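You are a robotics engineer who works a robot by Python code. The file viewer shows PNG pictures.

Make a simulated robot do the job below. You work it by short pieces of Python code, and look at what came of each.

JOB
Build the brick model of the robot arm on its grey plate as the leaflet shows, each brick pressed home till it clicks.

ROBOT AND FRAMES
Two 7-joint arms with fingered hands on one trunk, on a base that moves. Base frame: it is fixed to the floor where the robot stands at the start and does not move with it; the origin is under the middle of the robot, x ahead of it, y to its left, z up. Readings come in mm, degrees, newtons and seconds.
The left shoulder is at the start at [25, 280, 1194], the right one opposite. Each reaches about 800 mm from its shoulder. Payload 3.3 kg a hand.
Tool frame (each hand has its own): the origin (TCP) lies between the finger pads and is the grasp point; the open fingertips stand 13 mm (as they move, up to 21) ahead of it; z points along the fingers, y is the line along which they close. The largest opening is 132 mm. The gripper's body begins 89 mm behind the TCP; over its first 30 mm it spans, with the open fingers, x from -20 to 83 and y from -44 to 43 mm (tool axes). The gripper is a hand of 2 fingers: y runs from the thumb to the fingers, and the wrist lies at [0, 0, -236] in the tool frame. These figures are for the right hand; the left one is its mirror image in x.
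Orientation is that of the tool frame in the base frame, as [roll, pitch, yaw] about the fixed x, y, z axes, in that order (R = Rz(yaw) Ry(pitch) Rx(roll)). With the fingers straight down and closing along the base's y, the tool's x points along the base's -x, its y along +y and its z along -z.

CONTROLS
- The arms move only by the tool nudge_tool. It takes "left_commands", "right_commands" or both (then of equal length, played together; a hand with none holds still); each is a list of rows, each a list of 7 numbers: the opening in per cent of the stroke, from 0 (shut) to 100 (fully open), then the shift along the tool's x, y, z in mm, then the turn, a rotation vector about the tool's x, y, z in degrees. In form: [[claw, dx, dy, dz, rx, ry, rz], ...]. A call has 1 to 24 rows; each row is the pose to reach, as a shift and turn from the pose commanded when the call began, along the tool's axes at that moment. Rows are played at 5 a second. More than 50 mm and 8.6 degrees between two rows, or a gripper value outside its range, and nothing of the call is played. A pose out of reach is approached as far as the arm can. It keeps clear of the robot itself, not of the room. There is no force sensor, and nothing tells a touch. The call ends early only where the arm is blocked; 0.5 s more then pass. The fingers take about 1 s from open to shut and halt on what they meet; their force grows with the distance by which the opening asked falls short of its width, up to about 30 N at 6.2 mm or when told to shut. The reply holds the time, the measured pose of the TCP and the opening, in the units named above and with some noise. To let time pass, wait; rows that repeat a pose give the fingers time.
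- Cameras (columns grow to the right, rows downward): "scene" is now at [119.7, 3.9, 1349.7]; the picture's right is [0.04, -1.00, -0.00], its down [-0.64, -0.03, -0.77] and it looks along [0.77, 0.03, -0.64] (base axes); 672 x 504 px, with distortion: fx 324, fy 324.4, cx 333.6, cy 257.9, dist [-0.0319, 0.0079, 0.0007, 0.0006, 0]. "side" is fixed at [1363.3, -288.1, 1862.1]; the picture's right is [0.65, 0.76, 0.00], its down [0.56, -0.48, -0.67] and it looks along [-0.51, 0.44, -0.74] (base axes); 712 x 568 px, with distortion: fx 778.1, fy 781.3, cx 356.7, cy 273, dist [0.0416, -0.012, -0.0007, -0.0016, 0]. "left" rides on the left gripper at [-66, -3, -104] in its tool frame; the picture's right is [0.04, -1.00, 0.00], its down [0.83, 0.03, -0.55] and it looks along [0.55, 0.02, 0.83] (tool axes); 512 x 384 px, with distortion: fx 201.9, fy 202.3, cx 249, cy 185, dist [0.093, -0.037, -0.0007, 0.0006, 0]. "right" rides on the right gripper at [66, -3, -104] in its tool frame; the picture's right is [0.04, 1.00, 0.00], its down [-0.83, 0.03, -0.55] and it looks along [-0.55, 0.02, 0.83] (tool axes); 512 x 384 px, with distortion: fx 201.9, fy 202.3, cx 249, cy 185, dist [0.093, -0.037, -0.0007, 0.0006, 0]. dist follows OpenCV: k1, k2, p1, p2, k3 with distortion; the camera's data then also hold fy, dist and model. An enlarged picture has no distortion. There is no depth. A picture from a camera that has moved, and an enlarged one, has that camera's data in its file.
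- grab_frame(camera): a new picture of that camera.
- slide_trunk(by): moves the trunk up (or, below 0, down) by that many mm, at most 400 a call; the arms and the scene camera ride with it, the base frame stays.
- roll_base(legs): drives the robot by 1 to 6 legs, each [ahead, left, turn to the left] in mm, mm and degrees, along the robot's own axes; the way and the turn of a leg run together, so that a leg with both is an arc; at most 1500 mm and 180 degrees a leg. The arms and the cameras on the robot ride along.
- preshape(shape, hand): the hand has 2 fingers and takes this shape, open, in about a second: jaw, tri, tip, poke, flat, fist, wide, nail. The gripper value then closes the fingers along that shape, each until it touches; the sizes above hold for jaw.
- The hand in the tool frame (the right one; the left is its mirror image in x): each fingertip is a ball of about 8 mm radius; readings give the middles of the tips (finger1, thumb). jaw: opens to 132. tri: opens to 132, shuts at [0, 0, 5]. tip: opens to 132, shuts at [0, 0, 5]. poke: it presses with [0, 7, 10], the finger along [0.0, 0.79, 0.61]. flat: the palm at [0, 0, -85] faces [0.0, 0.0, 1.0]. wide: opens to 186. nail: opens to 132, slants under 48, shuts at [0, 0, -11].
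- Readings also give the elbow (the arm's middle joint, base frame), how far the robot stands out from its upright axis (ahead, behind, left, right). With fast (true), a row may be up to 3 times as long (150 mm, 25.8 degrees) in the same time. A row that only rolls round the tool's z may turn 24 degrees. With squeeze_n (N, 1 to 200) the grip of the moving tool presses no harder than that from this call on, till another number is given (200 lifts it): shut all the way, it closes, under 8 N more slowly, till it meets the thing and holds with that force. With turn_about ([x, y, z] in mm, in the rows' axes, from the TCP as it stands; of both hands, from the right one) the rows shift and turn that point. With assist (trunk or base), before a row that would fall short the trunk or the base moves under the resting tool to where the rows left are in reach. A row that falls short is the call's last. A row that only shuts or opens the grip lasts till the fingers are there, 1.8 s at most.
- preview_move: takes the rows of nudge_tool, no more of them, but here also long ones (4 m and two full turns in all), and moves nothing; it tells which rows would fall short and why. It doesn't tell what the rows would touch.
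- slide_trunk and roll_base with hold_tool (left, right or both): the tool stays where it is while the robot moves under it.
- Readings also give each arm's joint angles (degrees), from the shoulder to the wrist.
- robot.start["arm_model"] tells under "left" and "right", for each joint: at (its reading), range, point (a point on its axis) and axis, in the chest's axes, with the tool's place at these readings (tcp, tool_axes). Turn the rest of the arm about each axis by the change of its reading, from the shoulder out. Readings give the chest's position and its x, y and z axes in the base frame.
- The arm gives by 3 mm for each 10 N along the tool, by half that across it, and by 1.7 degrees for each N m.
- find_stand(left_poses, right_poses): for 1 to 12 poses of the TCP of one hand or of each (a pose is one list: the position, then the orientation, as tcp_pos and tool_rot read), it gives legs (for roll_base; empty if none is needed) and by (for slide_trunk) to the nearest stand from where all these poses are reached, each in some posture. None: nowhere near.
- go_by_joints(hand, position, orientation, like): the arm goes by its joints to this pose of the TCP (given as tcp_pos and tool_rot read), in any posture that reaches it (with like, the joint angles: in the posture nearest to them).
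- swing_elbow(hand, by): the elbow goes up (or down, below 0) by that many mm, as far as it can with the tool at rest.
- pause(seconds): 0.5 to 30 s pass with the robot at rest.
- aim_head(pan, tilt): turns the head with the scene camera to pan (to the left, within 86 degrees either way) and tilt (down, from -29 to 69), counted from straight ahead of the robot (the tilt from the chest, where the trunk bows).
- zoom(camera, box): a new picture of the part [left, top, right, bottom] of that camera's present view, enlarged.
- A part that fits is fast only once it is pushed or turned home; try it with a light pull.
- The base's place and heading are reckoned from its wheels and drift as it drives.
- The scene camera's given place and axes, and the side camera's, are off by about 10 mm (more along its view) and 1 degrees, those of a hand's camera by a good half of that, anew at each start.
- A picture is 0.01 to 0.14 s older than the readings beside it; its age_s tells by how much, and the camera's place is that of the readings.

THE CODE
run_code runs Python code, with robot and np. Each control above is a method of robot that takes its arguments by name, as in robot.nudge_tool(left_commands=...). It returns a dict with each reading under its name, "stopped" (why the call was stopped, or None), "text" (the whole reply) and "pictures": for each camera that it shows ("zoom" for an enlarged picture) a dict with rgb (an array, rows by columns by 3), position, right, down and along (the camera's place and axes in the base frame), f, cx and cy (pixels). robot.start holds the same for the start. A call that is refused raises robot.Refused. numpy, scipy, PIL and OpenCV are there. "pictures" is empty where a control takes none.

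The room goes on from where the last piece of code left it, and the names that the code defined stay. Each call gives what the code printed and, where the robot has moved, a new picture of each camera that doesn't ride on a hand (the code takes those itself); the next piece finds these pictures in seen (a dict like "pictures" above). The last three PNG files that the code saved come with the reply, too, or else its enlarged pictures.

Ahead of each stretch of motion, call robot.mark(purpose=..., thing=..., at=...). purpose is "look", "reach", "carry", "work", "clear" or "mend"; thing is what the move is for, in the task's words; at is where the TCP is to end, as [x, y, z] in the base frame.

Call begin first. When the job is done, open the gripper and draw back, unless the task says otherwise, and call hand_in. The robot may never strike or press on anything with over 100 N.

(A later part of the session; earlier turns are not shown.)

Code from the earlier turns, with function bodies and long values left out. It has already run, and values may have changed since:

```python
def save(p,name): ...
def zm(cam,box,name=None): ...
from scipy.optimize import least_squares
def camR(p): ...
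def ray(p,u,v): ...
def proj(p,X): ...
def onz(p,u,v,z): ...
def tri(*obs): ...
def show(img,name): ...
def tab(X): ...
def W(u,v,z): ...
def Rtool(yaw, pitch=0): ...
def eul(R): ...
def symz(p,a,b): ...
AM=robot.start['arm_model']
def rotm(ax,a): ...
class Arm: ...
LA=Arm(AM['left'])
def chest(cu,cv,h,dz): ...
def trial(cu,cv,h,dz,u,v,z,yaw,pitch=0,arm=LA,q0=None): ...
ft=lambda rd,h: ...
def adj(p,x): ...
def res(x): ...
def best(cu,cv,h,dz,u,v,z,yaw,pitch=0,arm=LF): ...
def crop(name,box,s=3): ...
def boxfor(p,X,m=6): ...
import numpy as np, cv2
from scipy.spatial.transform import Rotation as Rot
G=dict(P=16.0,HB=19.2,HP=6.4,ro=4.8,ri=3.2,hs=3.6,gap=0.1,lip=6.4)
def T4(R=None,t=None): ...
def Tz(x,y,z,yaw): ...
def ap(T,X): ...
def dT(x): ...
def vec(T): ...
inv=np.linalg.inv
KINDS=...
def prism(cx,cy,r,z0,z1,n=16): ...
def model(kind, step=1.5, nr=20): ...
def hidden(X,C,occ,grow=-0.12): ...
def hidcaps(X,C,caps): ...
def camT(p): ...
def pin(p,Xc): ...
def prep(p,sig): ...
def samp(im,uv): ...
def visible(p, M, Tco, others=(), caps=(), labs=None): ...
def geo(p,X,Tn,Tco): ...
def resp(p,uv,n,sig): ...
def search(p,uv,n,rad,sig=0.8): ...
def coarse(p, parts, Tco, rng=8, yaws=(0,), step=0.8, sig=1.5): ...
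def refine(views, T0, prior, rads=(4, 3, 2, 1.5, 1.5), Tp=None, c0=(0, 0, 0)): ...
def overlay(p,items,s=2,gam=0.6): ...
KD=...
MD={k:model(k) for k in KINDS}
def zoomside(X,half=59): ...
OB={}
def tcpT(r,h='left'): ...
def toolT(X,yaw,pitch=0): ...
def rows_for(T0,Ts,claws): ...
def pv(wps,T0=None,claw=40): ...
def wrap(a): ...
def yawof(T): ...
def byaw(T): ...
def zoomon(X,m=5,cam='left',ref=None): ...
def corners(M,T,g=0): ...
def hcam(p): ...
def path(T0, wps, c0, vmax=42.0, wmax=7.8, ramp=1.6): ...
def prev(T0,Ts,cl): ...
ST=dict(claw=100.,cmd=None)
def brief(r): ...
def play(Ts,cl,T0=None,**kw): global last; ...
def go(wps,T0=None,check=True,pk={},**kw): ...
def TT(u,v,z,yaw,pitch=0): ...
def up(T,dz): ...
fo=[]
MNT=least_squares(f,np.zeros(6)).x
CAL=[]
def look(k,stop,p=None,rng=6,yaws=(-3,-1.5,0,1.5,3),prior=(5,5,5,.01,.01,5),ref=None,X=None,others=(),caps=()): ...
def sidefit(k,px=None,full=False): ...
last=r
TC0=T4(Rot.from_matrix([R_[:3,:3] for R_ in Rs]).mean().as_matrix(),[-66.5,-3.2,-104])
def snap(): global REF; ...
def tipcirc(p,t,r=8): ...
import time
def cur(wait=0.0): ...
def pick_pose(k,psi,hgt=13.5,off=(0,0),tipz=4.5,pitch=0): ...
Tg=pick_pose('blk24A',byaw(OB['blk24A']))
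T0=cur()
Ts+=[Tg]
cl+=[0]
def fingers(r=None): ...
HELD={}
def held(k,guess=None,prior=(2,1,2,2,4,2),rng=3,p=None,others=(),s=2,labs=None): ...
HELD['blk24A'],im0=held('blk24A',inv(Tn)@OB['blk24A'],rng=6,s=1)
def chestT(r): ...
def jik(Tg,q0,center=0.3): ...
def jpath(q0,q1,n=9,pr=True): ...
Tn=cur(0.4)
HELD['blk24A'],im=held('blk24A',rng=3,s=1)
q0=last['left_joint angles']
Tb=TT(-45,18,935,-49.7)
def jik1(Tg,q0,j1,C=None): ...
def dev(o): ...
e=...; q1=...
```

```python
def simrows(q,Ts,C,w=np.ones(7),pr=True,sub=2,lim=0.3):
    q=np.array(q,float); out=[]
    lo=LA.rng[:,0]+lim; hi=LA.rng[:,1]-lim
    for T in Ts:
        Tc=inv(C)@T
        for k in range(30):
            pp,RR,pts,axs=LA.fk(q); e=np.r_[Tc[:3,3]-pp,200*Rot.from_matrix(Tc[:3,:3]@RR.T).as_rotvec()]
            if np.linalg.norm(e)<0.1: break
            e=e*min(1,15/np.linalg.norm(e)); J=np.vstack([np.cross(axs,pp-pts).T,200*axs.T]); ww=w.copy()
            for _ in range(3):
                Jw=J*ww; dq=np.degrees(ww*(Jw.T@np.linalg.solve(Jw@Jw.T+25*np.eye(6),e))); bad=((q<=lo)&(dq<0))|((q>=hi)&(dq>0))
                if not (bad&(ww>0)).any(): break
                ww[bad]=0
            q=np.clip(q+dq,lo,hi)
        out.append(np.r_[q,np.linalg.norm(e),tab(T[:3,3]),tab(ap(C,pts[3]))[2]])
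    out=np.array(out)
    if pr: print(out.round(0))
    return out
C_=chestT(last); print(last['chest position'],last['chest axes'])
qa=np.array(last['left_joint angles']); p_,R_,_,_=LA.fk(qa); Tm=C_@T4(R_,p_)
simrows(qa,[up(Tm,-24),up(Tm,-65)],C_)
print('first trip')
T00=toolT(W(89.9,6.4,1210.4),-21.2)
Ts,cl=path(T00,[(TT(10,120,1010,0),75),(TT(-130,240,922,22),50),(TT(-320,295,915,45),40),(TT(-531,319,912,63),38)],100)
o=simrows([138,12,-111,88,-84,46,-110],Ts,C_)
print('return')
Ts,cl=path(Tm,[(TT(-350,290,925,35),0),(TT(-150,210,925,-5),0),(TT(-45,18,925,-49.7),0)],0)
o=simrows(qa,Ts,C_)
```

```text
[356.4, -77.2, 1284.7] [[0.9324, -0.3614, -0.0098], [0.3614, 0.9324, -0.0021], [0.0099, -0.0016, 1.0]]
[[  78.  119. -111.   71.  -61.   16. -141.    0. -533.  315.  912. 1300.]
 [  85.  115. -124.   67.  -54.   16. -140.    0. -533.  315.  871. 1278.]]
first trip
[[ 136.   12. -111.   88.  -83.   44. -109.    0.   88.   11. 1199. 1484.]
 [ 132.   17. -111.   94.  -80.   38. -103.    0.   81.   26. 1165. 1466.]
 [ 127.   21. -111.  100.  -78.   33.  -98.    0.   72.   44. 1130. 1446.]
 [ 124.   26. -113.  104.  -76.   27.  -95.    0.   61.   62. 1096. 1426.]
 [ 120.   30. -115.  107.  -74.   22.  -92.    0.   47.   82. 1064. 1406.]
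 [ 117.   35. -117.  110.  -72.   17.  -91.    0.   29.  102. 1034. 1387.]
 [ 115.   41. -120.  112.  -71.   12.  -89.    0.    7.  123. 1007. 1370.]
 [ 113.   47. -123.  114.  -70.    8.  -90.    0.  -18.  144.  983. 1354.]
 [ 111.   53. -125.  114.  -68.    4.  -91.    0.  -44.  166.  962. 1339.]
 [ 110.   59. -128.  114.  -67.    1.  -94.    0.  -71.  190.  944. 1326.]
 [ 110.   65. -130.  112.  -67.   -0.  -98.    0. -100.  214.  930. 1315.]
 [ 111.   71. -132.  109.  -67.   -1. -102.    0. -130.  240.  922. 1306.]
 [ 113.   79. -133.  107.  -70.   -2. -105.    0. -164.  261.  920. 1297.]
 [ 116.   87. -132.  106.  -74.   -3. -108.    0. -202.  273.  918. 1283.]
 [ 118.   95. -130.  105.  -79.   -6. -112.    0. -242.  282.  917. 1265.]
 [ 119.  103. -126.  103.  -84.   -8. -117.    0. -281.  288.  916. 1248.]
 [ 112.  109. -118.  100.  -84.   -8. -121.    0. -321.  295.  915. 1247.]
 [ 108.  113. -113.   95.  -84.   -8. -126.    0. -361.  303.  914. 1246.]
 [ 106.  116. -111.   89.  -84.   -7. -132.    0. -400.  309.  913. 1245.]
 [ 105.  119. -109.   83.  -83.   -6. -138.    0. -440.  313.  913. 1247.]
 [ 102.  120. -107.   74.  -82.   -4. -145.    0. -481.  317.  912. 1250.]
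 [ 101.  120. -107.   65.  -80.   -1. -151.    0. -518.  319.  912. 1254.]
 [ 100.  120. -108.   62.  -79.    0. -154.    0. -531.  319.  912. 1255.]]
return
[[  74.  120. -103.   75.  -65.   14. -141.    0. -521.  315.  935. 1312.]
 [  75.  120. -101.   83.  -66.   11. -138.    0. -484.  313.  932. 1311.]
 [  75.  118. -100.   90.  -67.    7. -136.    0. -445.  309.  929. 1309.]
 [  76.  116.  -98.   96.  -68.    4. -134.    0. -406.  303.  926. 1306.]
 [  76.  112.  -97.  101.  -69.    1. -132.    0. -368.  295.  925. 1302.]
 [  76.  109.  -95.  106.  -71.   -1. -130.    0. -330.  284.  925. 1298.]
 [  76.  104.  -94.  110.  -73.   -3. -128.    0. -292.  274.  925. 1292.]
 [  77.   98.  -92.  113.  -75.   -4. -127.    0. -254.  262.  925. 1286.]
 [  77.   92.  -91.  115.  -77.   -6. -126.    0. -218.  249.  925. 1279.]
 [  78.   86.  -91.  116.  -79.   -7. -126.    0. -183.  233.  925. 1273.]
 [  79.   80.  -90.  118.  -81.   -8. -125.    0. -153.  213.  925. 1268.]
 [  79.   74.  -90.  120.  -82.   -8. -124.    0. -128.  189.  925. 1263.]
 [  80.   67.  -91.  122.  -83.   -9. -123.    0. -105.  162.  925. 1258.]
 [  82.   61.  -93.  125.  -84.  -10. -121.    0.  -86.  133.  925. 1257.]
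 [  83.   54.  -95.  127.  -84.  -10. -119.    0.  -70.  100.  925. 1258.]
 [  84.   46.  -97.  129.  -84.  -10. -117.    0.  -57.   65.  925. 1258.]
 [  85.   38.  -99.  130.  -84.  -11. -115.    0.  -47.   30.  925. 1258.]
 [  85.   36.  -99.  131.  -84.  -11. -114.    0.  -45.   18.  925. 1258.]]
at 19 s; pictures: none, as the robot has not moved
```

```python
def marg(o): 
    m=np.minimum(o[:,:7]-LA.rng[:,0],LA.rng[:,1]-o[:,:7]); return m.min(0).round(0),o[:,7].max().round(1),o[:,11].min().round(0)
for dz,zt in ((30,935),(50,955),(70,965),(70,985)):
    C2=up(C_,dz); T_=up(Tm,dz); q=qa; print('trunk +',dz,'transit',zt)
    legs=[[TT(-350,290,zt,35),TT(-150,210,zt,-5),TT(-45,18,925,-49.7),TT(-45,18,875,-49.7)],
          [TT(-45,25,925,-45),TT(-130,200,zt,30),TT(-300,320,zt,100),TT(-425,354,925,129),TT(-425,354,868,129)],
          [TT(-425,354,925,129),TT(-300,320,zt,110),TT(-130,200,zt,70),TT(-45,-16,925,40),TT(-45,-16,875,40)],
          [TT(-45,-10,925,40),TT(-130,200,zt,70),TT(-350,290,zt,110),TT(-586,206,925,153),TT(-586,206,868,153)]]
    for L in legs:
        Ts,cl=path(T_,[(t,0) for t in L],0); o=simrows(q,Ts,C2,pr=False); q=o[-1,:7]; T_=L[-1]; print('  ',q.round(),marg(o),len(Ts))
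```

```text
trunk + 30 transit 935
   [  72.   35. -102.  118.  -77.  -24. -126.] (array([89., 27., 43., 17.,  1., 91., 31.]), np.float64(0.0), np.float64(1229.0)) 19
   [  76.   98. -125.   70.  -43.   17.  -51.] (array([90., 42., 22., 18.,  1., 93., 48.]), np.float64(0.1), np.float64(1237.0)) 27
   [  72.   28. -104.  120.  -78.  -25.  -28.] (array([ 89.,  42.,  26.,  15.,   0.,  90., 114.]), np.float64(0.0), np.float64(1224.0)) 19
   [  91.  136. -129.   80.  -52.    6.  -60.] (array([ 79.,   8.,  18.,  16.,   0.,  92., 112.]), np.float64(0.0), np.float64(1232.0)) 22
trunk + 50 transit 955
   [  69.   35. -103.  115.  -74.  -26. -130.] (array([90., 27., 43., 18.,  3., 89., 31.]), np.float64(0.0), np.float64(1237.0)) 19
   [  73.   94. -132.   68.  -34.   20.  -46.] (array([90., 43., 15., 20.,  3., 90., 45.]), np.float64(0.1), np.float64(1245.0)) 27
   [  69.   28. -104.  116.  -76.  -28.  -32.] (array([ 89.,  43.,  20.,  17.,   1.,  87., 114.]), np.float64(0.0), np.float64(1229.0)) 19
   [  94.  134. -134.   77.  -48.    6.  -60.] (array([ 76.,  10.,  13.,  17.,   1.,  89., 112.]), np.float64(0.0), np.float64(1236.0)) 22
trunk + 70 transit 965
   [  68.   34. -107.  111.  -69.  -27. -134.] (array([89., 27., 40., 20.,  7., 88., 31.]), np.float64(0.0), np.float64(1251.0)) 19
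   [  69.   89. -138.   65.  -23.   23.  -39.] (array([90., 45.,  9., 22.,  7., 89., 41.]), np.float64(0.0), np.float64(1258.0)) 27
   [  68.   28. -108.  112.  -71.  -29.  -36.] (array([ 88.,  44.,  12.,  19.,   6.,  86., 115.]), np.float64(0.0), np.float64(1243.0)) 19
   [  98.  133. -140.   73.  -46.    7.  -61.] (array([ 72.,  11.,   7.,  20.,   6.,  87., 111.]), np.float64(0.0), np.float64(1251.0)) 22
trunk + 70 transit 985
   [  65.   34. -102.  111.  -72.  -28. -135.] (array([90., 27., 44., 19.,  3., 87., 31.]), np.float64(0.0), np.float64(1241.0)) 19
   [  68.   89. -136.   65.  -23.   23.  -39.] (array([91., 44., 11., 21.,  2., 88., 40.]), np.float64(0.1), np.float64(1248.0)) 27
   [  65.   28. -104.  112.  -74.  -30.  -37.] (array([ 89.,  44.,  14.,  18.,   1.,  85., 115.]), np.float64(0.0), np.float64(1234.0)) 19
   [  99.  134. -139.   73.  -47.    6.  -62.] (array([ 71.,  11.,   8.,  18.,   2.,  86., 110.]), np.float64(0.0), np.float64(1241.0)) 23
at 19 s; pictures: none, as the robot has not moved
```

```python
robot.mark(purpose="carry",thing="black 2x4 brick",at=[float(x) for x in W(-48,16,875)])
last=robot.slide_trunk(by=50,hold_tool='left'); print(brief(last),last['chest position'])
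def sim(Ts,pr=False,q=None):
    C=chestT(last); q0=np.array(last['left_joint angles']); p_,R_,_,_=LA.fk(q0); D=C@T4(R_,p_); E=D[:3,3]-tcpT(last)[:3,3]
    C=C.copy(); C[:3,3]-=E
    return simrows(q0 if q is None else q,Ts,C,pr=pr)
T0=cur(0.4)
wps=[(TT(-360,290,952,35),0),(TT(-150,205,952,-8),0),(TT(-45,18,935,-49.7),0)]
Ts,cl=path(T0,wps,0,vmax=32); o=sim(Ts,pr=True); print(marg(o),prev(T0,Ts,cl))
```

```text
t20.1 tab [-530.31  316.22  933.2 ] yaw 62.5 w 28.0 tips [[-0.6, 20.8, 5.4], [0.5, -20.9, 3.3]] q [  82  116 -118   68  -57   16 -141] elb [-505.  132. 1336.]  [356.7, -76.4, 1332.6]
[[  81.  117. -116.   71.  -58.   14. -140.    0. -520.  317.  936. 1335.]
 [  80.  117. -113.   78.  -60.   10. -139.    0. -490.  315.  941. 1339.]
 [  80.  117. -109.   85.  -62.    7. -138.    0. -459.  311.  945. 1341.]
 [  80.  116. -107.   91.  -63.    4. -137.    0. -428.  306.  948. 1342.]
 [  80.  114. -105.   96.  -65.    2. -135.    0. -397.  300.  951. 1341.]
 [  80.  112. -104.  101.  -66.   -1. -134.    0. -366.  292.  952. 1339.]
 [  80.  109. -103.  105.  -67.   -3. -133.    0. -335.  283.  952. 1337.]
 [  80.  105. -102.  108.  -69.   -4. -132.    0. -305.  274.  952. 1334.]
 [  81.  101. -102.  111.  -70.   -6. -131.    0. -274.  265.  952. 1330.]
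 [  81.   96. -101.  113.  -71.   -7. -130.    0. -244.  255.  952. 1326.]
 [  81.   91. -101.  114.  -72.   -8. -129.    0. -215.  244.  952. 1322.]
 [  82.   85. -100.  116.  -73.   -9. -129.    0. -186.  230.  952. 1319.]
 [  82.   80. -100.  117.  -74.  -10. -128.    0. -159.  212.  952. 1315.]
 [  82.   74. -100.  119.  -76.  -11. -127.    0. -135.  191.  952. 1312.]
 [  82.   69. -100.  121.  -76.  -12. -126.    0. -114.  168.  950. 1308.]
 [  82.   63. -100.  122.  -77.  -13. -125.    0.  -96.  142.  948. 1303.]
 [  81.   57. -100.  124.  -78.  -14. -124.    0.  -80.  115.  946. 1298.]
 [  81.   50. -101.  125.  -79.  -15. -122.    0.  -67.   86.  942. 1292.]
 [  80.   44. -101.  126.  -79.  -16. -120.    0.  -56.   56.  939. 1286.]
 [  79.   37. -102.  126.  -80.  -17. -119.    0.  -47.   28.  936. 1280.]
 [  79.   35. -102.  126.  -81.  -18. -118.    0.  -45.   18.  935. 1278.]]
(array([88., 30., 31., 18.,  3., 97., 32.]), np.float64(0.1), np.float64(1278.0)) None
at 20 s; pictures: scene, side
```

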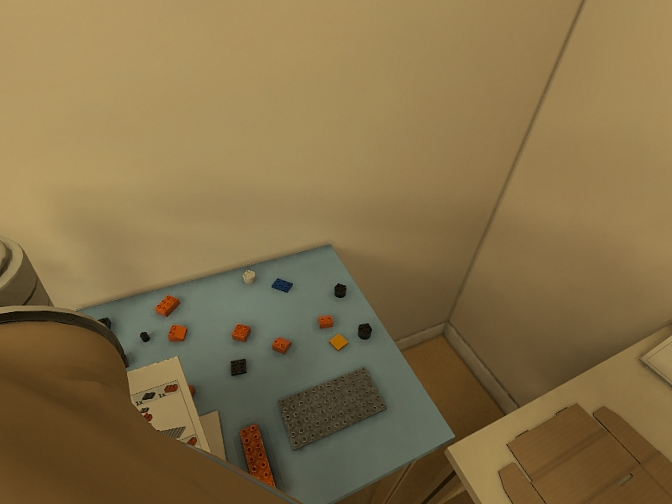

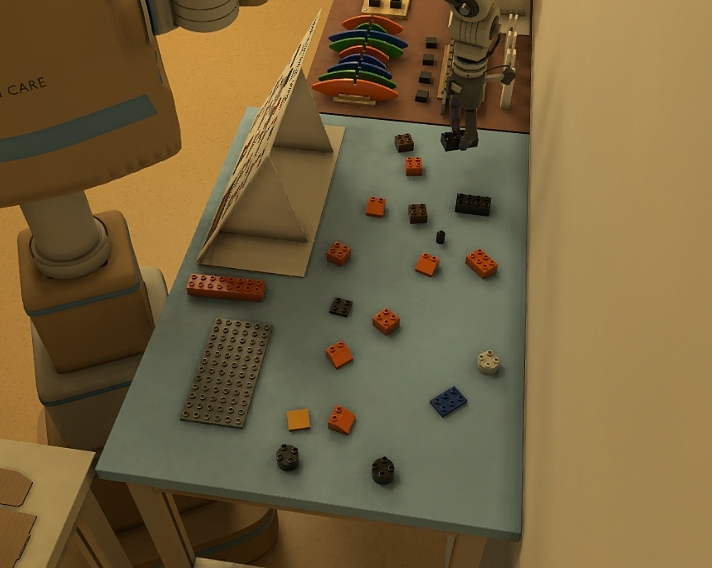

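```python
wps=[(TT(-360,290,950,35),0),(TT(-150,205,945,-8),0),(TT(-45,18,915,-49.7),0)]
Ts,cl=path(T0,wps,0,vmax=32); o=sim(Ts); print(marg(o),o[-1].round(),prev(T0,Ts,cl))
r=play(Ts,cl,T0)
Tn=cur(0.5); print('pose err',vec(inv(Ts[-1])@Tn))
show(REF['rgb'],'a.png')
```

```text
(array([88., 30., 30., 21.,  6., 94., 32.]), np.float64(0.1), np.float64(1267.0)) [  77.   35. -104.  123.  -78.  -21. -122.    0.  -45.   18.  915. 1267.] None
22 rows; t25.7 tab [-44.55  17.63 915.3 ] yaw -49.7 w 27.9 tips [[0.0, 20.4, 3.9], [0.5, -20.9, 3.3]] q [  82   34 -111  124  -72  -20 -120] elb [-126.  188. 1290.]  err [-0.45 -0.37 -0.3  -0.   -0.2  -0.  ]
pose err [-0.11  2.25 -0.16 -0.08 -0.04 -0.11]
at 26 s; pictures: scene, side, a.png
```

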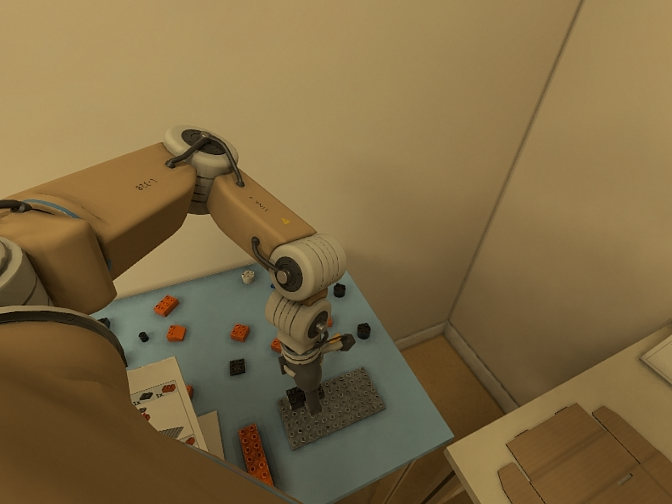

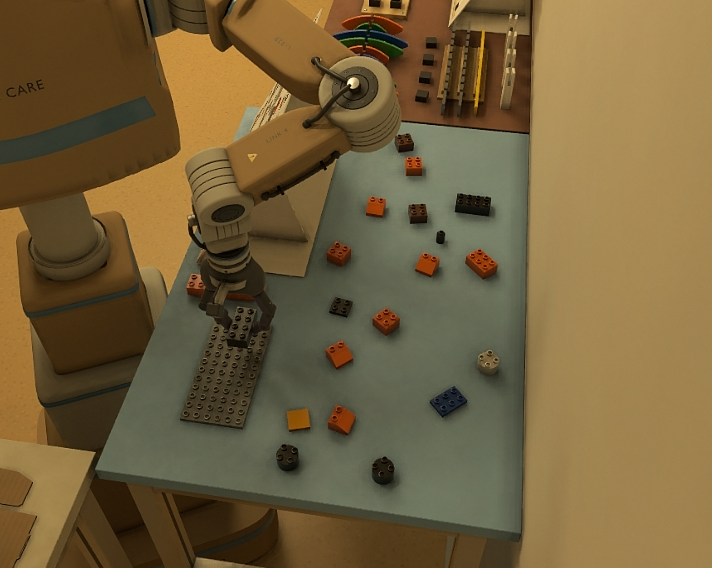

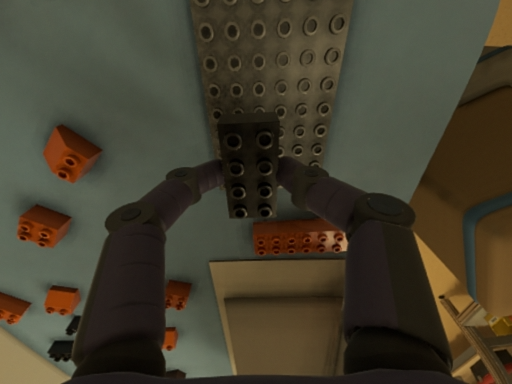

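```python
p=zm('left',[200,10,286,74],'stud1'); p2=zm('left',[208,108,294,172],'stud2')
show(np.hstack([overlay(p,[],s=2)[:,:800],overlay(p2,[],s=2)[:,100:900]]),'a.png')
Tn=snap()
HELD['blk24A'],imh=held('blk24A',rng=3,s=1)
OB['blk24A']=Tn@HELD['blk24A']
def wcaps(Tn): return [(ap(Tn,A),ap(Tn,B),r_+1) for A,B,r_ in fingers()]
OB['base']=Tz(*W(0,3.5,851),-49.6)
T1,im=look('base',3,X=ap(OB['base'],[[-40,-48,6],[-40,48,6],[40,48,6],[40,-48,6]]),ref=REF,rng=6,prior=(5,5,5,2,2,5),others=['blk24A'],caps=wcaps(Tn))
print(vec(T1)); show(np.hstack([imh,im]),'b.png')
for k in ['slopeC','or22C','or28']:
    look(k,3,ref=REF,rng=8,others=['blk24A'],caps=wcaps(Tn))
```

```text
held blk24A shift [ 0.62 -0.02  1.38 -0.84 -0.12 -0.06] sd [0.07 0.04 0.13 0.3  0.14 0.1 ] med 0.31 inl 0.72 top in tool [ 1.1  -0.57 -2.79]
base at [ -0.46   3.65 850.55] yaw -49.72 moved [-0.19  0.45 -0.45] med 0.21 inl 0.85
[701.35   0.01 850.55  -0.08   0.49 -49.72]
slopeC at [-52.22 170.8  850.24] yaw -6.38 moved [-2.18  0.94  1.24] med 0.26 inl 0.73
or22C at [-129.39  234.55  851.44] yaw 2.97 moved [-2.12  1.13  2.44] med 0.35 inl 0.52
or28 at [-159.09  -42.77  851.73] yaw 42.20 moved [-3.11  1.39  2.73] med 0.34 inl 0.71
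at 26 s; pictures: stud2.png, a.png, b.png
```

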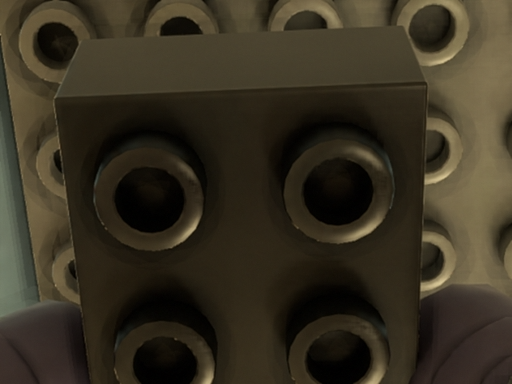

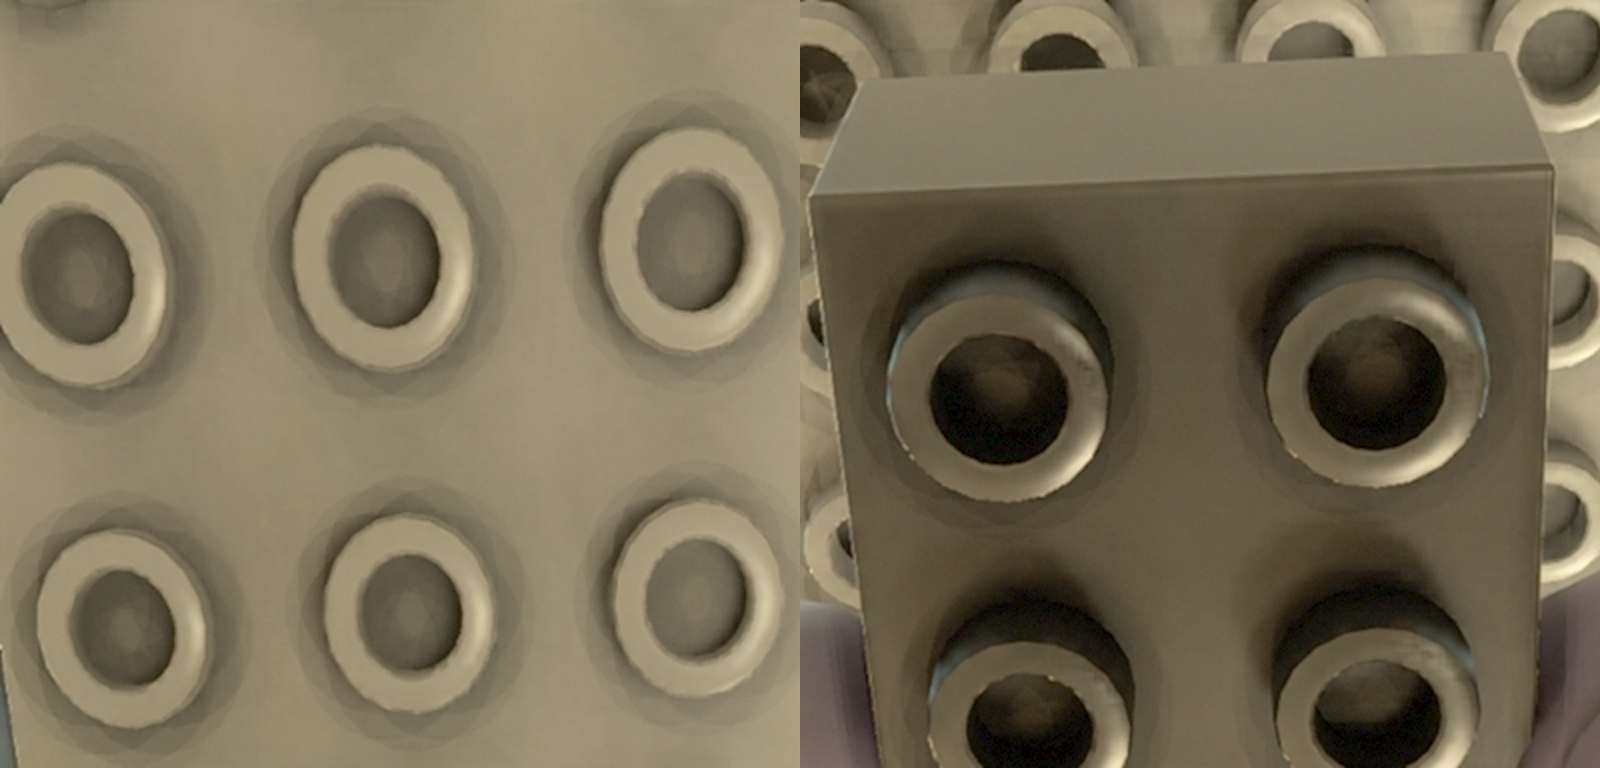

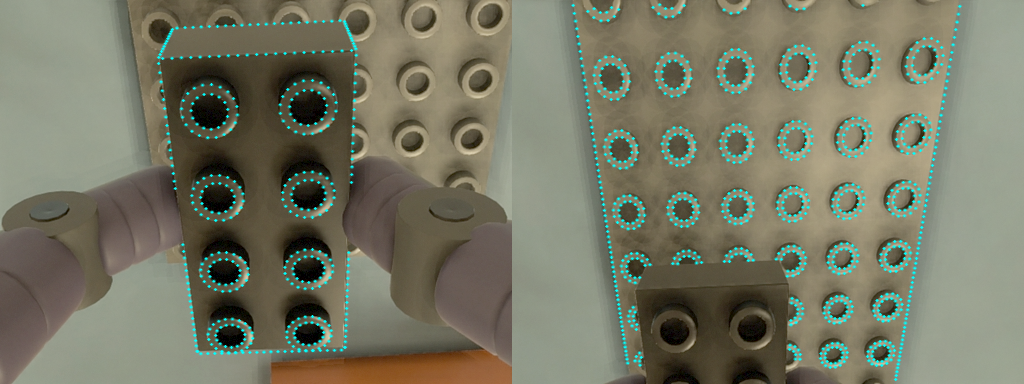

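```python
def geofit(M,ps,T_,caps,Tct,rads=(6,4,3,2,2,2)):
    x=np.zeros(11); st=np.array(M['studs'])
    def shape(X,x):
        top=X[:,2]>M['h']+1; bot=X[:,2]<0.01; d=X[:,None,:2]-st[None]; j=np.linalg.norm(d,axis=2).argmin(1); d=d[np.arange(len(X)),j]; rr=np.linalg.norm(d,axis=1); d/=rr[:,None]
        Y=X.copy(); Y[top,2]+=x[6]; Y[bot,2]-=x[7]; o=top&(rr>4); i=top&(rr<4); Y[o,:2]+=x[8]*d[o]; Y[i,:2]+=x[9]*d[i]
        Y[~top,0]*=1+x[10]/M['a']; Y[~top,1]*=1+x[10]/M['b']; return Y
    for rad in rads:
        obs=[]
        for p in ps:
            i=visible(p,M,Tct@T_@dT(x[:6]),(),caps); uv,n=geo(p,shape(M['pts'][i],x),M['tan'][i],Tct@T_@dT(x[:6])); off,s_=search(p,uv,n,rad); ok=s_>0.01
            obs.append((p,M['pts'][i][ok],(uv+off[:,None]*n)[ok],n[ok],np.minimum(s_[ok]/0.04,1),M['lab'][i][ok]))
        f=lambda x:np.concatenate([((pin(p,ap(Tct@T_@dT(x[:6]),shape(X,x)))-q)*n).sum(1)*w for p,X,q,n,w,l in obs])
        s=least_squares(f,x,loss='cauchy',f_scale=0.5); x=s.x
    l=np.concatenate([o[5] for o in obs]); r=s.fun
    print('hs,HB,ro,ri,half +',x[6:],'pose',x[:6],[round(float(np.median(np.abs(r[l==k]))),2) for k in range(5) if (l==k).any()])
    return x
Tct=inv(TC0@dT(MNT)); caps=[(ap(Tct,A),ap(Tct,B),r_) for A,B,r_ in fingers()]
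pa=zm('left',[208,106,294,170]); pb=zm('left',[210,160,296,224])
Mf=model('b24',step=0.7,nr=48)
x=geofit(Mf,[pa,pb],HELD['blk24A'],caps,Tct)
Tcw=inv(hcam(pa)); ps=[zm('left',[200,10,286,74]),zm('left',[264,10,350,74]),zm('left',[264,70,350,134])]
x2=geofit(model('base',step=0.7,nr=40),ps,T1,(),Tcw)
ps=[zm('left',[30,118,116,182])]
T_,_=look('slopeC',3,p=ps[0],rng=8); CAL.pop(); x3=geofit(model('slope',step=0.7,nr=40),ps,T_,(),Tcw)
ps=[zm('left',[248,205,350,281])]
T_,_=look('or28',3,p=ps[0],rng=8); CAL.pop(); x3=geofit(model('b28',step=0.7,nr=40),ps,T_,[(ap(Tcw,A),ap(Tcw,B),r_) for A,B,r_ in wcaps(Tn)],Tcw)
show(np.hstack([overlay(pa,[],s=1),overlay(pb,[],s=1),overlay(ps[0],[],s=1)]),'a.png')
```

```text
hs,HB,ro,ri,half + [ 0.72 -0.27  0.03 -0.05 -0.12] pose [ 0.    0.02 -0.73  0.13 -0.14  0.  ] [0.27, 0.21, 0.21, 0.6, 0.18]
hs,HB,ro,ri,half + [     0.81 558716.82      0.05     -0.03     -0.11] pose [-0.06  0.02 -0.37  0.42  0.16  0.01] [0.25, 0.39, 0.47]
slopeC at [-52.23 170.76 850.26] yaw -6.41 moved [-2.21  0.91  1.26] med 0.22 inl 0.66
hs,HB,ro,ri,half + [ 0.24 -0.03  0.03 -0.06 -0.03] pose [-0.05 -0.15  0.12  0.07 -0.02  0.06] [0.29, 0.32, 0.27, 0.16, 0.14]
or28 at [-159.89  -42.78  850.81] yaw 42.58 moved [-3.64  1.99  1.81] med 0.41 inl 0.50
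hs,HB,ro,ri,half + [ 0.58 -0.29  0.05 -0.13 -0.31] pose [ 0.03 -0.9   0.55  0.27  0.06 -0.34] [0.26, 0.17, 0.33, 0.45, 0.3]
at 26 s; pictures: a.png
```

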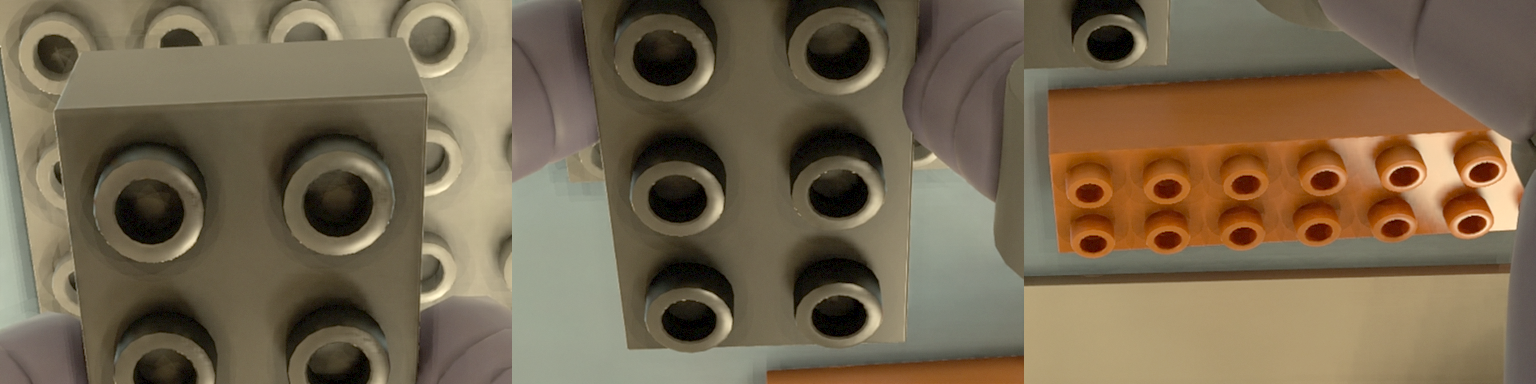

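```python
G.update(hs=4.35,ro=4.6,ri=2.95,gap=0.2)
MD={k:model(k,step=1.0,nr=28) for k in KINDS}; MD['base']=model('base',nr=20)
OB['blk24A_t']=Tz(593.7,606.3,851,63.07); KD['blk24A_t']='b24'; OB['or22C_0']=Tz(840,319,850,18.5); KD['or22C_0']='b22'
old=CAL; CAL=[]
Tn=snap(); HELD['blk24A'],imh=held('blk24A',rng=2,s=1); OB['blk24A']=Tn@HELD['blk24A']
for c in old:
    k=c['k']
    if k=='blk24A': k='blk24A_t'
    if k=='or22C' and c['stop']==0: k='or22C_0'
    if c['stop']==1 and k!='blk24B': continue
    kw=dict(others=['blk24A'],caps=wcaps(Tn)) if c['stop']==3 else {}
    look(k,c['stop'],p=c['p'],rng=9,prior=(5,5,5,1,1,5),**kw)
def bundle(CAL,sp=0.3,sr=0.05,pr=True):
    ks=sorted(set(c['k'] for c in CAL)); ss=sorted(set(c['stop'] for c in CAL))
    x0=np.r_[MNT,850.5,np.zeros(6*len(ss)),np.concatenate([[OB[k][0,3],OB[k][1,3],byaw(OB[k])] for k in ks])]; n0=7+6*len(ss)
    sub=[np.linspace(0,len(c['X'])-1,min(len(c['X']),300)).astype(int) for c in CAL]; cT=[camT(c['p']) for c in CAL]
    def f(x):
        r=[x[:6]/np.array([5,5,7,.6,.6,.6]),x[7:n0]/np.tile([sp]*3+[sr]*3,len(ss))]
        for p,t,q in fo: r.append((pin(p,ap(inv(TC0@dT(x[:6])),[t]))[0]-q)/8)
        for c,i,ct in zip(CAL,sub,cT):
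            j=ks.index(c['k']); s=ss.index(c['stop']); o=x[n0+3*j:n0+3*j+3]
            T=inv(ct@dT(x[7+6*s:13+6*s])@dT(x[:6]))@Tz(o[0],o[1],x[6],o[2])
            e=((pin(c['p'],ap(T,c['X'][i]))-c['q'][i])*c['n'][i]).sum(1)*c['w'][i]; r.append(np.sign(e)*np.sqrt(np.log1p((e/0.6)**2))*0.6/1.5)
        return np.concatenate(r)
    s=least_squares(f,x0,method='lm',x_scale=1.0,max_nfev=4000); x=s.x; sd=np.sqrt(np.diag(inv(s.jac.T@s.jac)))
    if pr: print('mount',x[:6],'sd',sd[:6],'table',x[6],sd[6],'cost',s.cost); print(x[7:n0].reshape(-1,6))
    return x[:6],x[6],{k:Tz(x[n0+3*j],x[n0+3*j+1],x[6],x[n0+3*j+2]) for j,k in enumerate(ks)}
t=time.time(); m,tz,obs=bundle(CAL); print(time.time()-t)
m2,tz2,obs2=bundle(CAL,1.0,0.15)
```

```text
held blk24A shift [-0.11 -0.01 -0.88  0.05  0.05  0.06] sd [0.06 0.02 0.1  0.24 0.11 0.06] med 0.26 inl 0.84 top in tool [ 1.22 -0.59 -1.91]
base at [ -1.17   2.71 850.32] yaw -49.76 moved [-1.36  0.38 -0.68] med 0.19 inl 0.92
blue at [  2.39 346.05 848.46] yaw 83.48 moved [-3.18 -0.38 -0.54] med 0.25 inl 0.86
slopeC at [-54.63 170.78 844.93] yaw -6.38 moved [-3.77  2.75 -4.07] med 0.18 inl 0.83
or22C_0 at [-154.67  318.11  846.48] yaw 18.58 moved [-0.01  2.64 -3.52] med 0.19 inl 0.86
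or23 at [-285.69  384.58  846.53] yaw 174.85 moved [-2.52  6.84 -2.47] med 0.24 inl 0.79
slopeB at [-269.46  291.21  846.1 ] yaw -69.26 moved [-3.42  6.81 -2.9 ] med 0.26 inl 0.81
roundA at [135.26 127.4  846.5 ] yaw 30.98 moved [-3.92 -0.76 -2.5 ] med 0.28 inl 0.79
slopeD at [ 62.84 193.25 847.89] yaw 27.36 moved [-3.46 -0.38 -1.11] med 0.29 inl 0.74
yellow at [ 67.98 129.51 843.01] yaw 58.31 moved [-3.88  0.83 -5.99] med 0.14 inl 0.80
blk24B at [-433.53  360.77  848.42] yaw 38.65 moved [-3.17  7.85 -0.58] med 0.31 inl 0.77
blk24B at [-425.86  354.8   849.35] yaw 39.04 moved [-2.71 -1.86  0.35] med 0.31 inl 0.78
blk24A_t at [-531.09  315.88  850.1 ] yaw 63.01 moved [-0.16 -0.13 -0.9 ] med 0.21 inl 0.82
or22A at [-516.81  232.56  849.66] yaw 51.14 moved [-3.54 -1.98  0.66] med 0.27 inl 0.74
blk24A_t at [-531.08  315.87  850.08] yaw 63.01 moved [-0.16 -0.14 -0.92] med 0.21 inl 0.82
brownA at [-586.5   204.72  848.9 ] yaw 63.26 moved [-4.61 -1.99 -0.1 ] med 0.28 inl 0.57
base at [ -0.46   3.72 850.06] yaw -49.73 moved [-0.13  0.5  -0.94] med 0.19 inl 0.91
slopeC at [-52.75 171.56 849.23] yaw -6.26 moved [-1.95  1.83  0.23] med 0.21 inl 0.67
or22C at [-130.38  235.92  849.91] yaw 3.10 moved [-1.73  2.77  0.91] med 0.27 inl 0.81
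or28 at [-159.15  -42.87  850.99] yaw 42.45 moved [-3.22  1.37  1.99] med 0.28 inl 0.78
mount [-1.58  3.86  0.02  0.21  0.07  0.02] sd [0.57 0.52 0.79 0.05 0.06 0.08] table 851.4659162701541 0.8798344736980472 cost 230.67174218124478
[[ 0.33  0.4  -0.73  0.03  0.05 -0.01]
 [-0.33 -0.26 -0.24  0.02 -0.02 -0.02]
 [-0.   -0.13  0.2  -0.01 -0.02 -0.01]
 [-0.06 -0.54  0.43 -0.01 -0.01  0.04]]
9.245933294296265
mount [-0.93  4.55  1.65  0.17 -0.05  0.04] sd [0.72 0.58 0.89 0.09 0.12 0.14] table 849.9960030719136 1.032526832137169 cost 205.49004435013606
[[ 0.86  0.58 -1.69  0.13  0.16  0.04]
 [-1.54 -1.53 -1.34  0.08 -0.09 -0.1 ]
 [-0.   -0.48  0.72 -0.01 -0.08 -0.06]
 [ 0.72 -1.77  0.16 -0.02  0.02  0.08]]
at 26 s; pictures: 195_zoom.png
```

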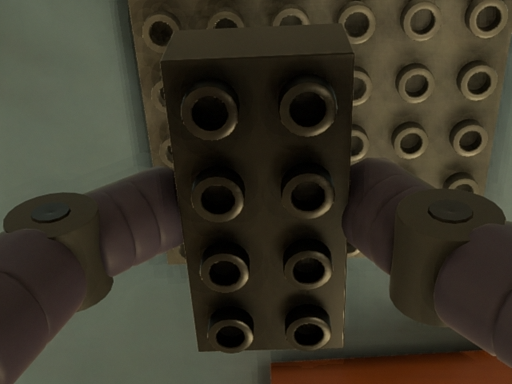

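```python
MNT=m2.copy(); TZ=850.0
for k in obs2:
    if k in ('or22C_0','blk24A_t'): continue
    OB[k]=obs2[k]
src3=r'''
def cell(c0,c1,r0,r1,z,yaw=0): return Tz(((c0+c1)/2-5.5)*16,((r0+r1)/2-2.5)*16,6.4+z*19.2,yaw)
SYM={'slope':360,'b22':90,'r22':90,'p22':90,'tile':90,'r11':1}
def asm_view(p,Tco,extra=(),caps=(),parts=None):
    X=[];Tn_=[]
    for k,T in ASM.items():
        if parts is not None and k not in parts: continue
        M=MD[KD[k]]; oth=[(MD[KD[o]],Tco@ASM[o]) for o in ASM if o!=k and o!='base']+list(extra)
        i=visible(p,M,Tco@T,oth,caps); 
        if k!='base': i=i[M['lab'][i]!=4]
        else: i=i[M['lab'][i]<3]
        X.append(ap(T,M['pts'][i])); Tn_.append(M['tan'][i]@T[:3,:3].T)
    return np.vstack(X),np.vstack(Tn_)
def fit_asm(ps,k=None,rng=4,prior=(4,4,4,.6,.6,2),c0=(0,0,6),parts=None):
    Tn=camT(REF)@inv(TC0); Tcw=inv(hcam(REF)); caps=[(ap(Tcw,A),ap(Tcw,B),r_) for A,B,r_ in wcaps(Tn)]
    extra=[(MD[KD[k]],Tcw@Tn@HELD[k])] if k else []; T0=OB['base']; Tco=Tcw@T0
    if rng:
        Cc=T4(None,[c0[0],c0[1],0]); X,Tn_=asm_view(ps[0],Tco,extra,caps,parts); Tco,b=coarse(ps[0],[(X-Cc[:3,3],Tn_)],Tco@Cc,rng=rng,yaws=(-1,0,1),step=0.5); Tco=Tco@inv(Cc)
    for rads in ((5,4,3),(3,2,1.5,1.5)):
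        views=[(p,Tcw,*asm_view(p,Tco,extra,caps,parts)) for p in ps]
        T1,inf=refine(views,inv(Tcw)@Tco,prior,rads=rads,Tp=T0,c0=c0); Tco=Tcw@T1
    print('asm shift',inf['x'],'sd',inf['sd'],'med %.2f inl %.2f n %d'%(inf['med'],inf['inl'],inf['n']))
    return T1,[overlay(v[0],[(ap(Tco,v[2]),(255,60,60))],s=1) for v in views],inf
def target(k,Tb):
    s=SYM.get(KD[k],180); T=OB['base']@TG[k]; d=wrap(byaw(Tb)-byaw(T)); return T@Tz(0,0,0,round(d/s)*s)
def measure(k,wait=0.5,rng=4,hr=2,name='a.png',parts=None,hprior=(2,1,2,2,4,2),keep=True):
    Tn=cur(wait); HELD[k],imh=held(k,rng=hr,s=1,prior=hprior); M=MD[KD[k]]; c=TG[k][:3,3]
    X=ap(OB['base'],[c+[x,y,0] for x in(-1,1) for y in(-1,1) for x,y in [(x*(M['a']+14),y*(M['b']+14))]])
    Xw=ap(OB['base'],[[np.clip(c[0]+x*80,-96,96),y*48,6] for x in(-1,1) for y in(-1,1)])
    uv=proj(adj(REF,MNT),Xw); 
    ps=[zoomon(np.vstack([Xw,X]),ref=REF,m=0),zoomon(X,ref=REF,m=2)]
    Tb0=OB['base']; T1,ims,inf=fit_asm(ps,k,rng,c0=c,parts=parts); OB['base']=T1
    Tb=Tn@HELD[k]; Tt=target(k,Tb); e=inv(T1)@Tb; et=inv(T1)@Tt
    err=np.r_[e[:3,3]-et[:3,3],np.degrees(Rot.from_matrix(e[:3,:3]@et[:3,:3].T).as_rotvec())]
    print('>> %s off seat (u,v,z,ru,rv,rz):'%k,err)
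    if name: show(np.hstack([imh]+ims),name)
    return Tn,Tt,err
def seat_tool(k,Tt,dz=0,du=0,dv=0):
    T=Tt.copy(); T[:3,3]+=OB['base'][:3,:3]@[du,dv,dz]; return T@inv(HELD[k])
def line(T0,T1,n):
    v=vec(inv(T0)@T1); return [T0@dT(v*(i+1)/n) for i in range(n)]
'''
open('asm.py','w').write(src3); exec(src3)
ASM={'base':np.eye(4)}
TG={'blk24A':cell(1,4,3,4,0),'blk24B':cell(1,4,1,2,0)}
k='blk24A'
Tn,Tt,err=measure(k,0,name=None)
Th=seat_tool(k,Tt,7.0)
Ts,cl=path(Tn,[(up(Th,8),0),(Th,0)],0,vmax=14); print(marg(sim(Ts)))
r=play(Ts,cl,Tn)
Tn,Tt,err=measure(k)
```

```text
held blk24A shift [ 1.26  0.24  1.04  0.13 -0.32  0.25] sd [0.05 0.02 0.1  0.24 0.11 0.06] med 0.24 inl 0.83 top in tool [-0.05 -0.33 -2.93]
asm shift [-1.23  1.02  2.09  0.31  0.18 -0.05] sd [0.04 0.07 0.3  0.28 0.27 0.06] med 0.26 inl 0.84 n 2450
>> blk24A off seat (u,v,z,ru,rv,rz): [ 1.67 -0.47 40.41 -0.71  0.02  0.14]
(array([88., 56., 34., 21., 13., 91., 47.]), np.float64(0.1), np.float64(1263.0))
4 rows; t27.0 tab [-46.36  19.83 881.2 ] yaw -49.6 w 27.9 tips [[0.0, 20.4, 3.9], [0.5, -20.9, 3.3]] q [  77   33 -113  119  -69  -25 -124] elb [-126.  184. 1262.]  err [-0.3  -0.88  0.55 -0.01 -0.14 -0.14]
held blk24A shift [ 0.05  0.    0.07 -0.01 -0.05  0.01] sd [0.05 0.02 0.09 0.23 0.1  0.07] med 0.25 inl 0.82 top in tool [-0.1  -0.33 -3.  ]
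asm shift [-0.47 -1.1  -2.05  0.06 -0.09 -0.01] sd [0.04 0.05 0.17 0.18 0.16 0.05] med 0.24 inl 0.84 n 2314
>> blk24A off seat (u,v,z,ru,rv,rz): [-0.09  0.88  7.9  -0.05 -0.09  0.08]
at 27 s; pictures: scene, side, a.png
```

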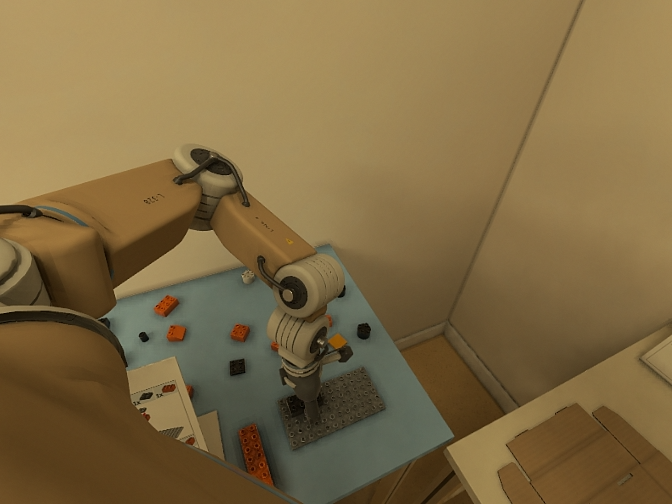

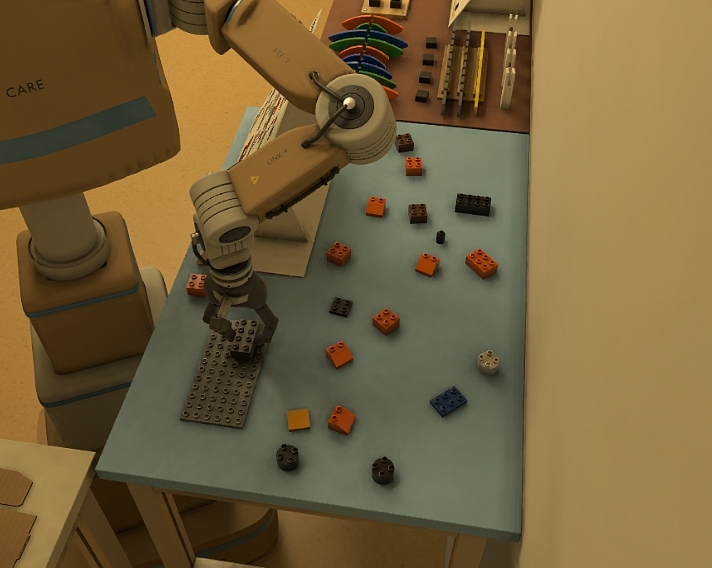

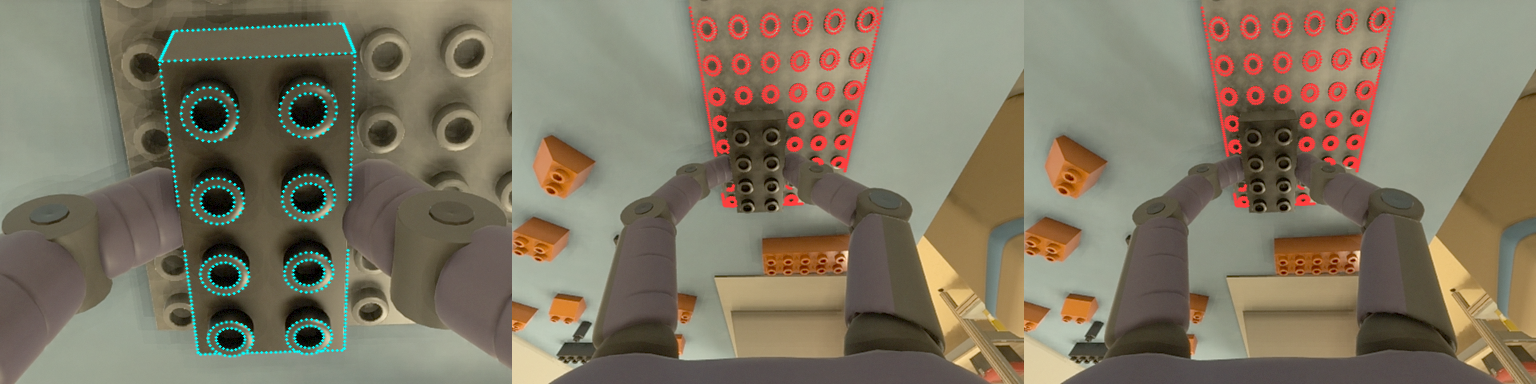

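```python
src3=src3.replace("X=ap(OB['base'],[c+[x,y,0] for x in(-1,1) for y in(-1,1) for x,y in [(x*(M['a']+14),y*(M['b']+14))]])","X=ap(OB['base'],[c+[x*(M['a']+14),y*(M['b']+14),0] for x in(-1,1) for y in(-1,1)])")
src3=src3.replace("np.clip(c[0]+x*80,-96,96)","np.clip(c[0]+x*64,-96,96)")
open('asm.py','w').write(src3); exec(src3)
Tn,Tt,err=measure(k,0)
Tn,Tt,err=measure(k,0,name=None)
print(vec(OB['base']),tab(OB['base'][:3,3]))
```

```text
held blk24A shift [-0.   -0.   -0.01  0.    0.01 -0.  ] sd [0.05 0.02 0.09 0.23 0.1  0.07] med 0.24 inl 0.83 top in tool [-0.1  -0.33 -2.99]
asm shift [ 0.02 -0.06 -0.09 -0.1  -0.04 -0.  ] sd [0.03 0.02 0.06 0.09 0.08 0.03] med 0.20 inl 0.88 n 1465
>> blk24A off seat (u,v,z,ru,rv,rz): [-0.11  0.93  7.98  0.05 -0.04  0.08]
held blk24A shift [ 0.    0.    0.01  0.02 -0.02  0.  ] sd [0.05 0.02 0.09 0.23 0.1  0.07] med 0.25 inl 0.82 top in tool [-0.1  -0.33 -3.  ]
asm shift [ 0.   -0.   -0.01 -0.01 -0.01  0.01] sd [0.03 0.02 0.06 0.09 0.07 0.03] med 0.21 inl 0.89 n 1465
>> blk24A off seat (u,v,z,ru,rv,rz): [-0.11  0.94  7.99  0.08 -0.05  0.08]
[701.9   -1.21 849.82   0.26  -0.07 -49.53] [  0.82   3.28 849.82]
at 27 s; pictures: a.png
```

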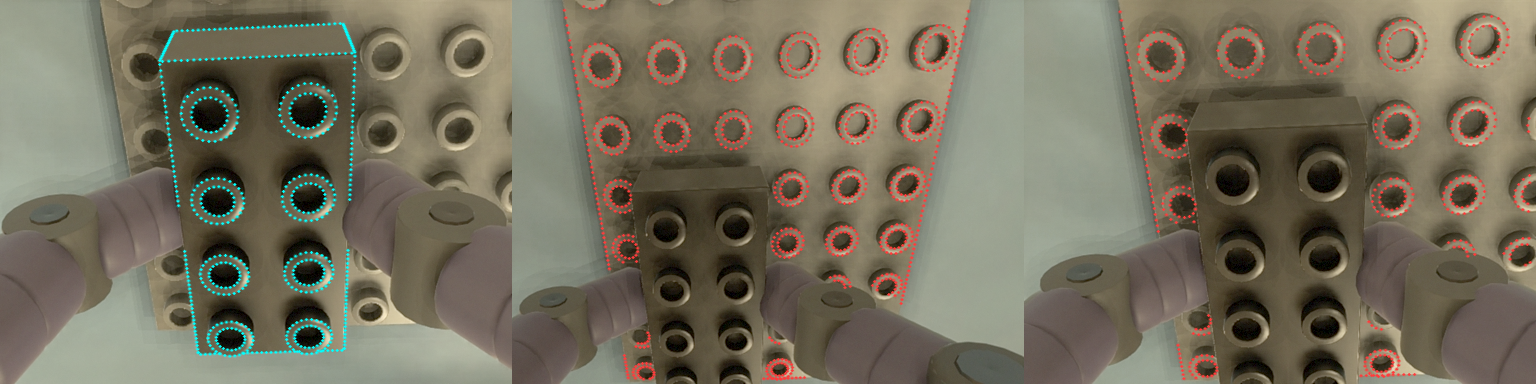

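```python
robot.mark(purpose="work",thing="black 2x4 brick",at=[float(x) for x in seat_tool(k,Tt)[:3,3]])
Ts=[seat_tool(k,Tt,z) for z in (6,4.5,2,-1,-4)]
r=play(Ts,[0]*len(Ts),Tn)
Tn,Tt,err=measure(k); print('tool vs commanded',vec(inv(ST['cmd'])@Tn),tab(OB['base'][:3,3]))
```

```text
5 rows; t28.4 tab [-46.02  16.38 876.1 ] yaw -49.6 w 28.8 tips [[0.1, 20.4, 4.2], [-0.3, -19.5, 3.0]] q [  76   32 -114  118  -68  -26 -126] elb [-127.  183. 1257.]  err [-1.25 -3.13 -7.6  -0.17 -0.16 -0.16]
held blk24A shift [-0.06  0.52  1.57 -0.26  0.59 -0.05] sd [0.05 0.03 0.09 0.23 0.11 0.07] med 0.25 inl 0.82 top in tool [-0.04  0.2  -4.56]
asm shift [ 0.92  0.56  0.62 -0.04  0.11  0.05] sd [0.03 0.02 0.06 0.09 0.07 0.03] med 0.22 inl 0.88 n 1436
>> blk24A off seat (u,v,z,ru,rv,rz): [ 0.53 -0.52  3.79 -0.14  0.37  0.05]
tool vs commanded [-1.72 -0.34 -6.84 -0.08 -0.1  -0.16] [  1.75   3.87 850.36]
at 28 s; pictures: scene, side, a.png
```

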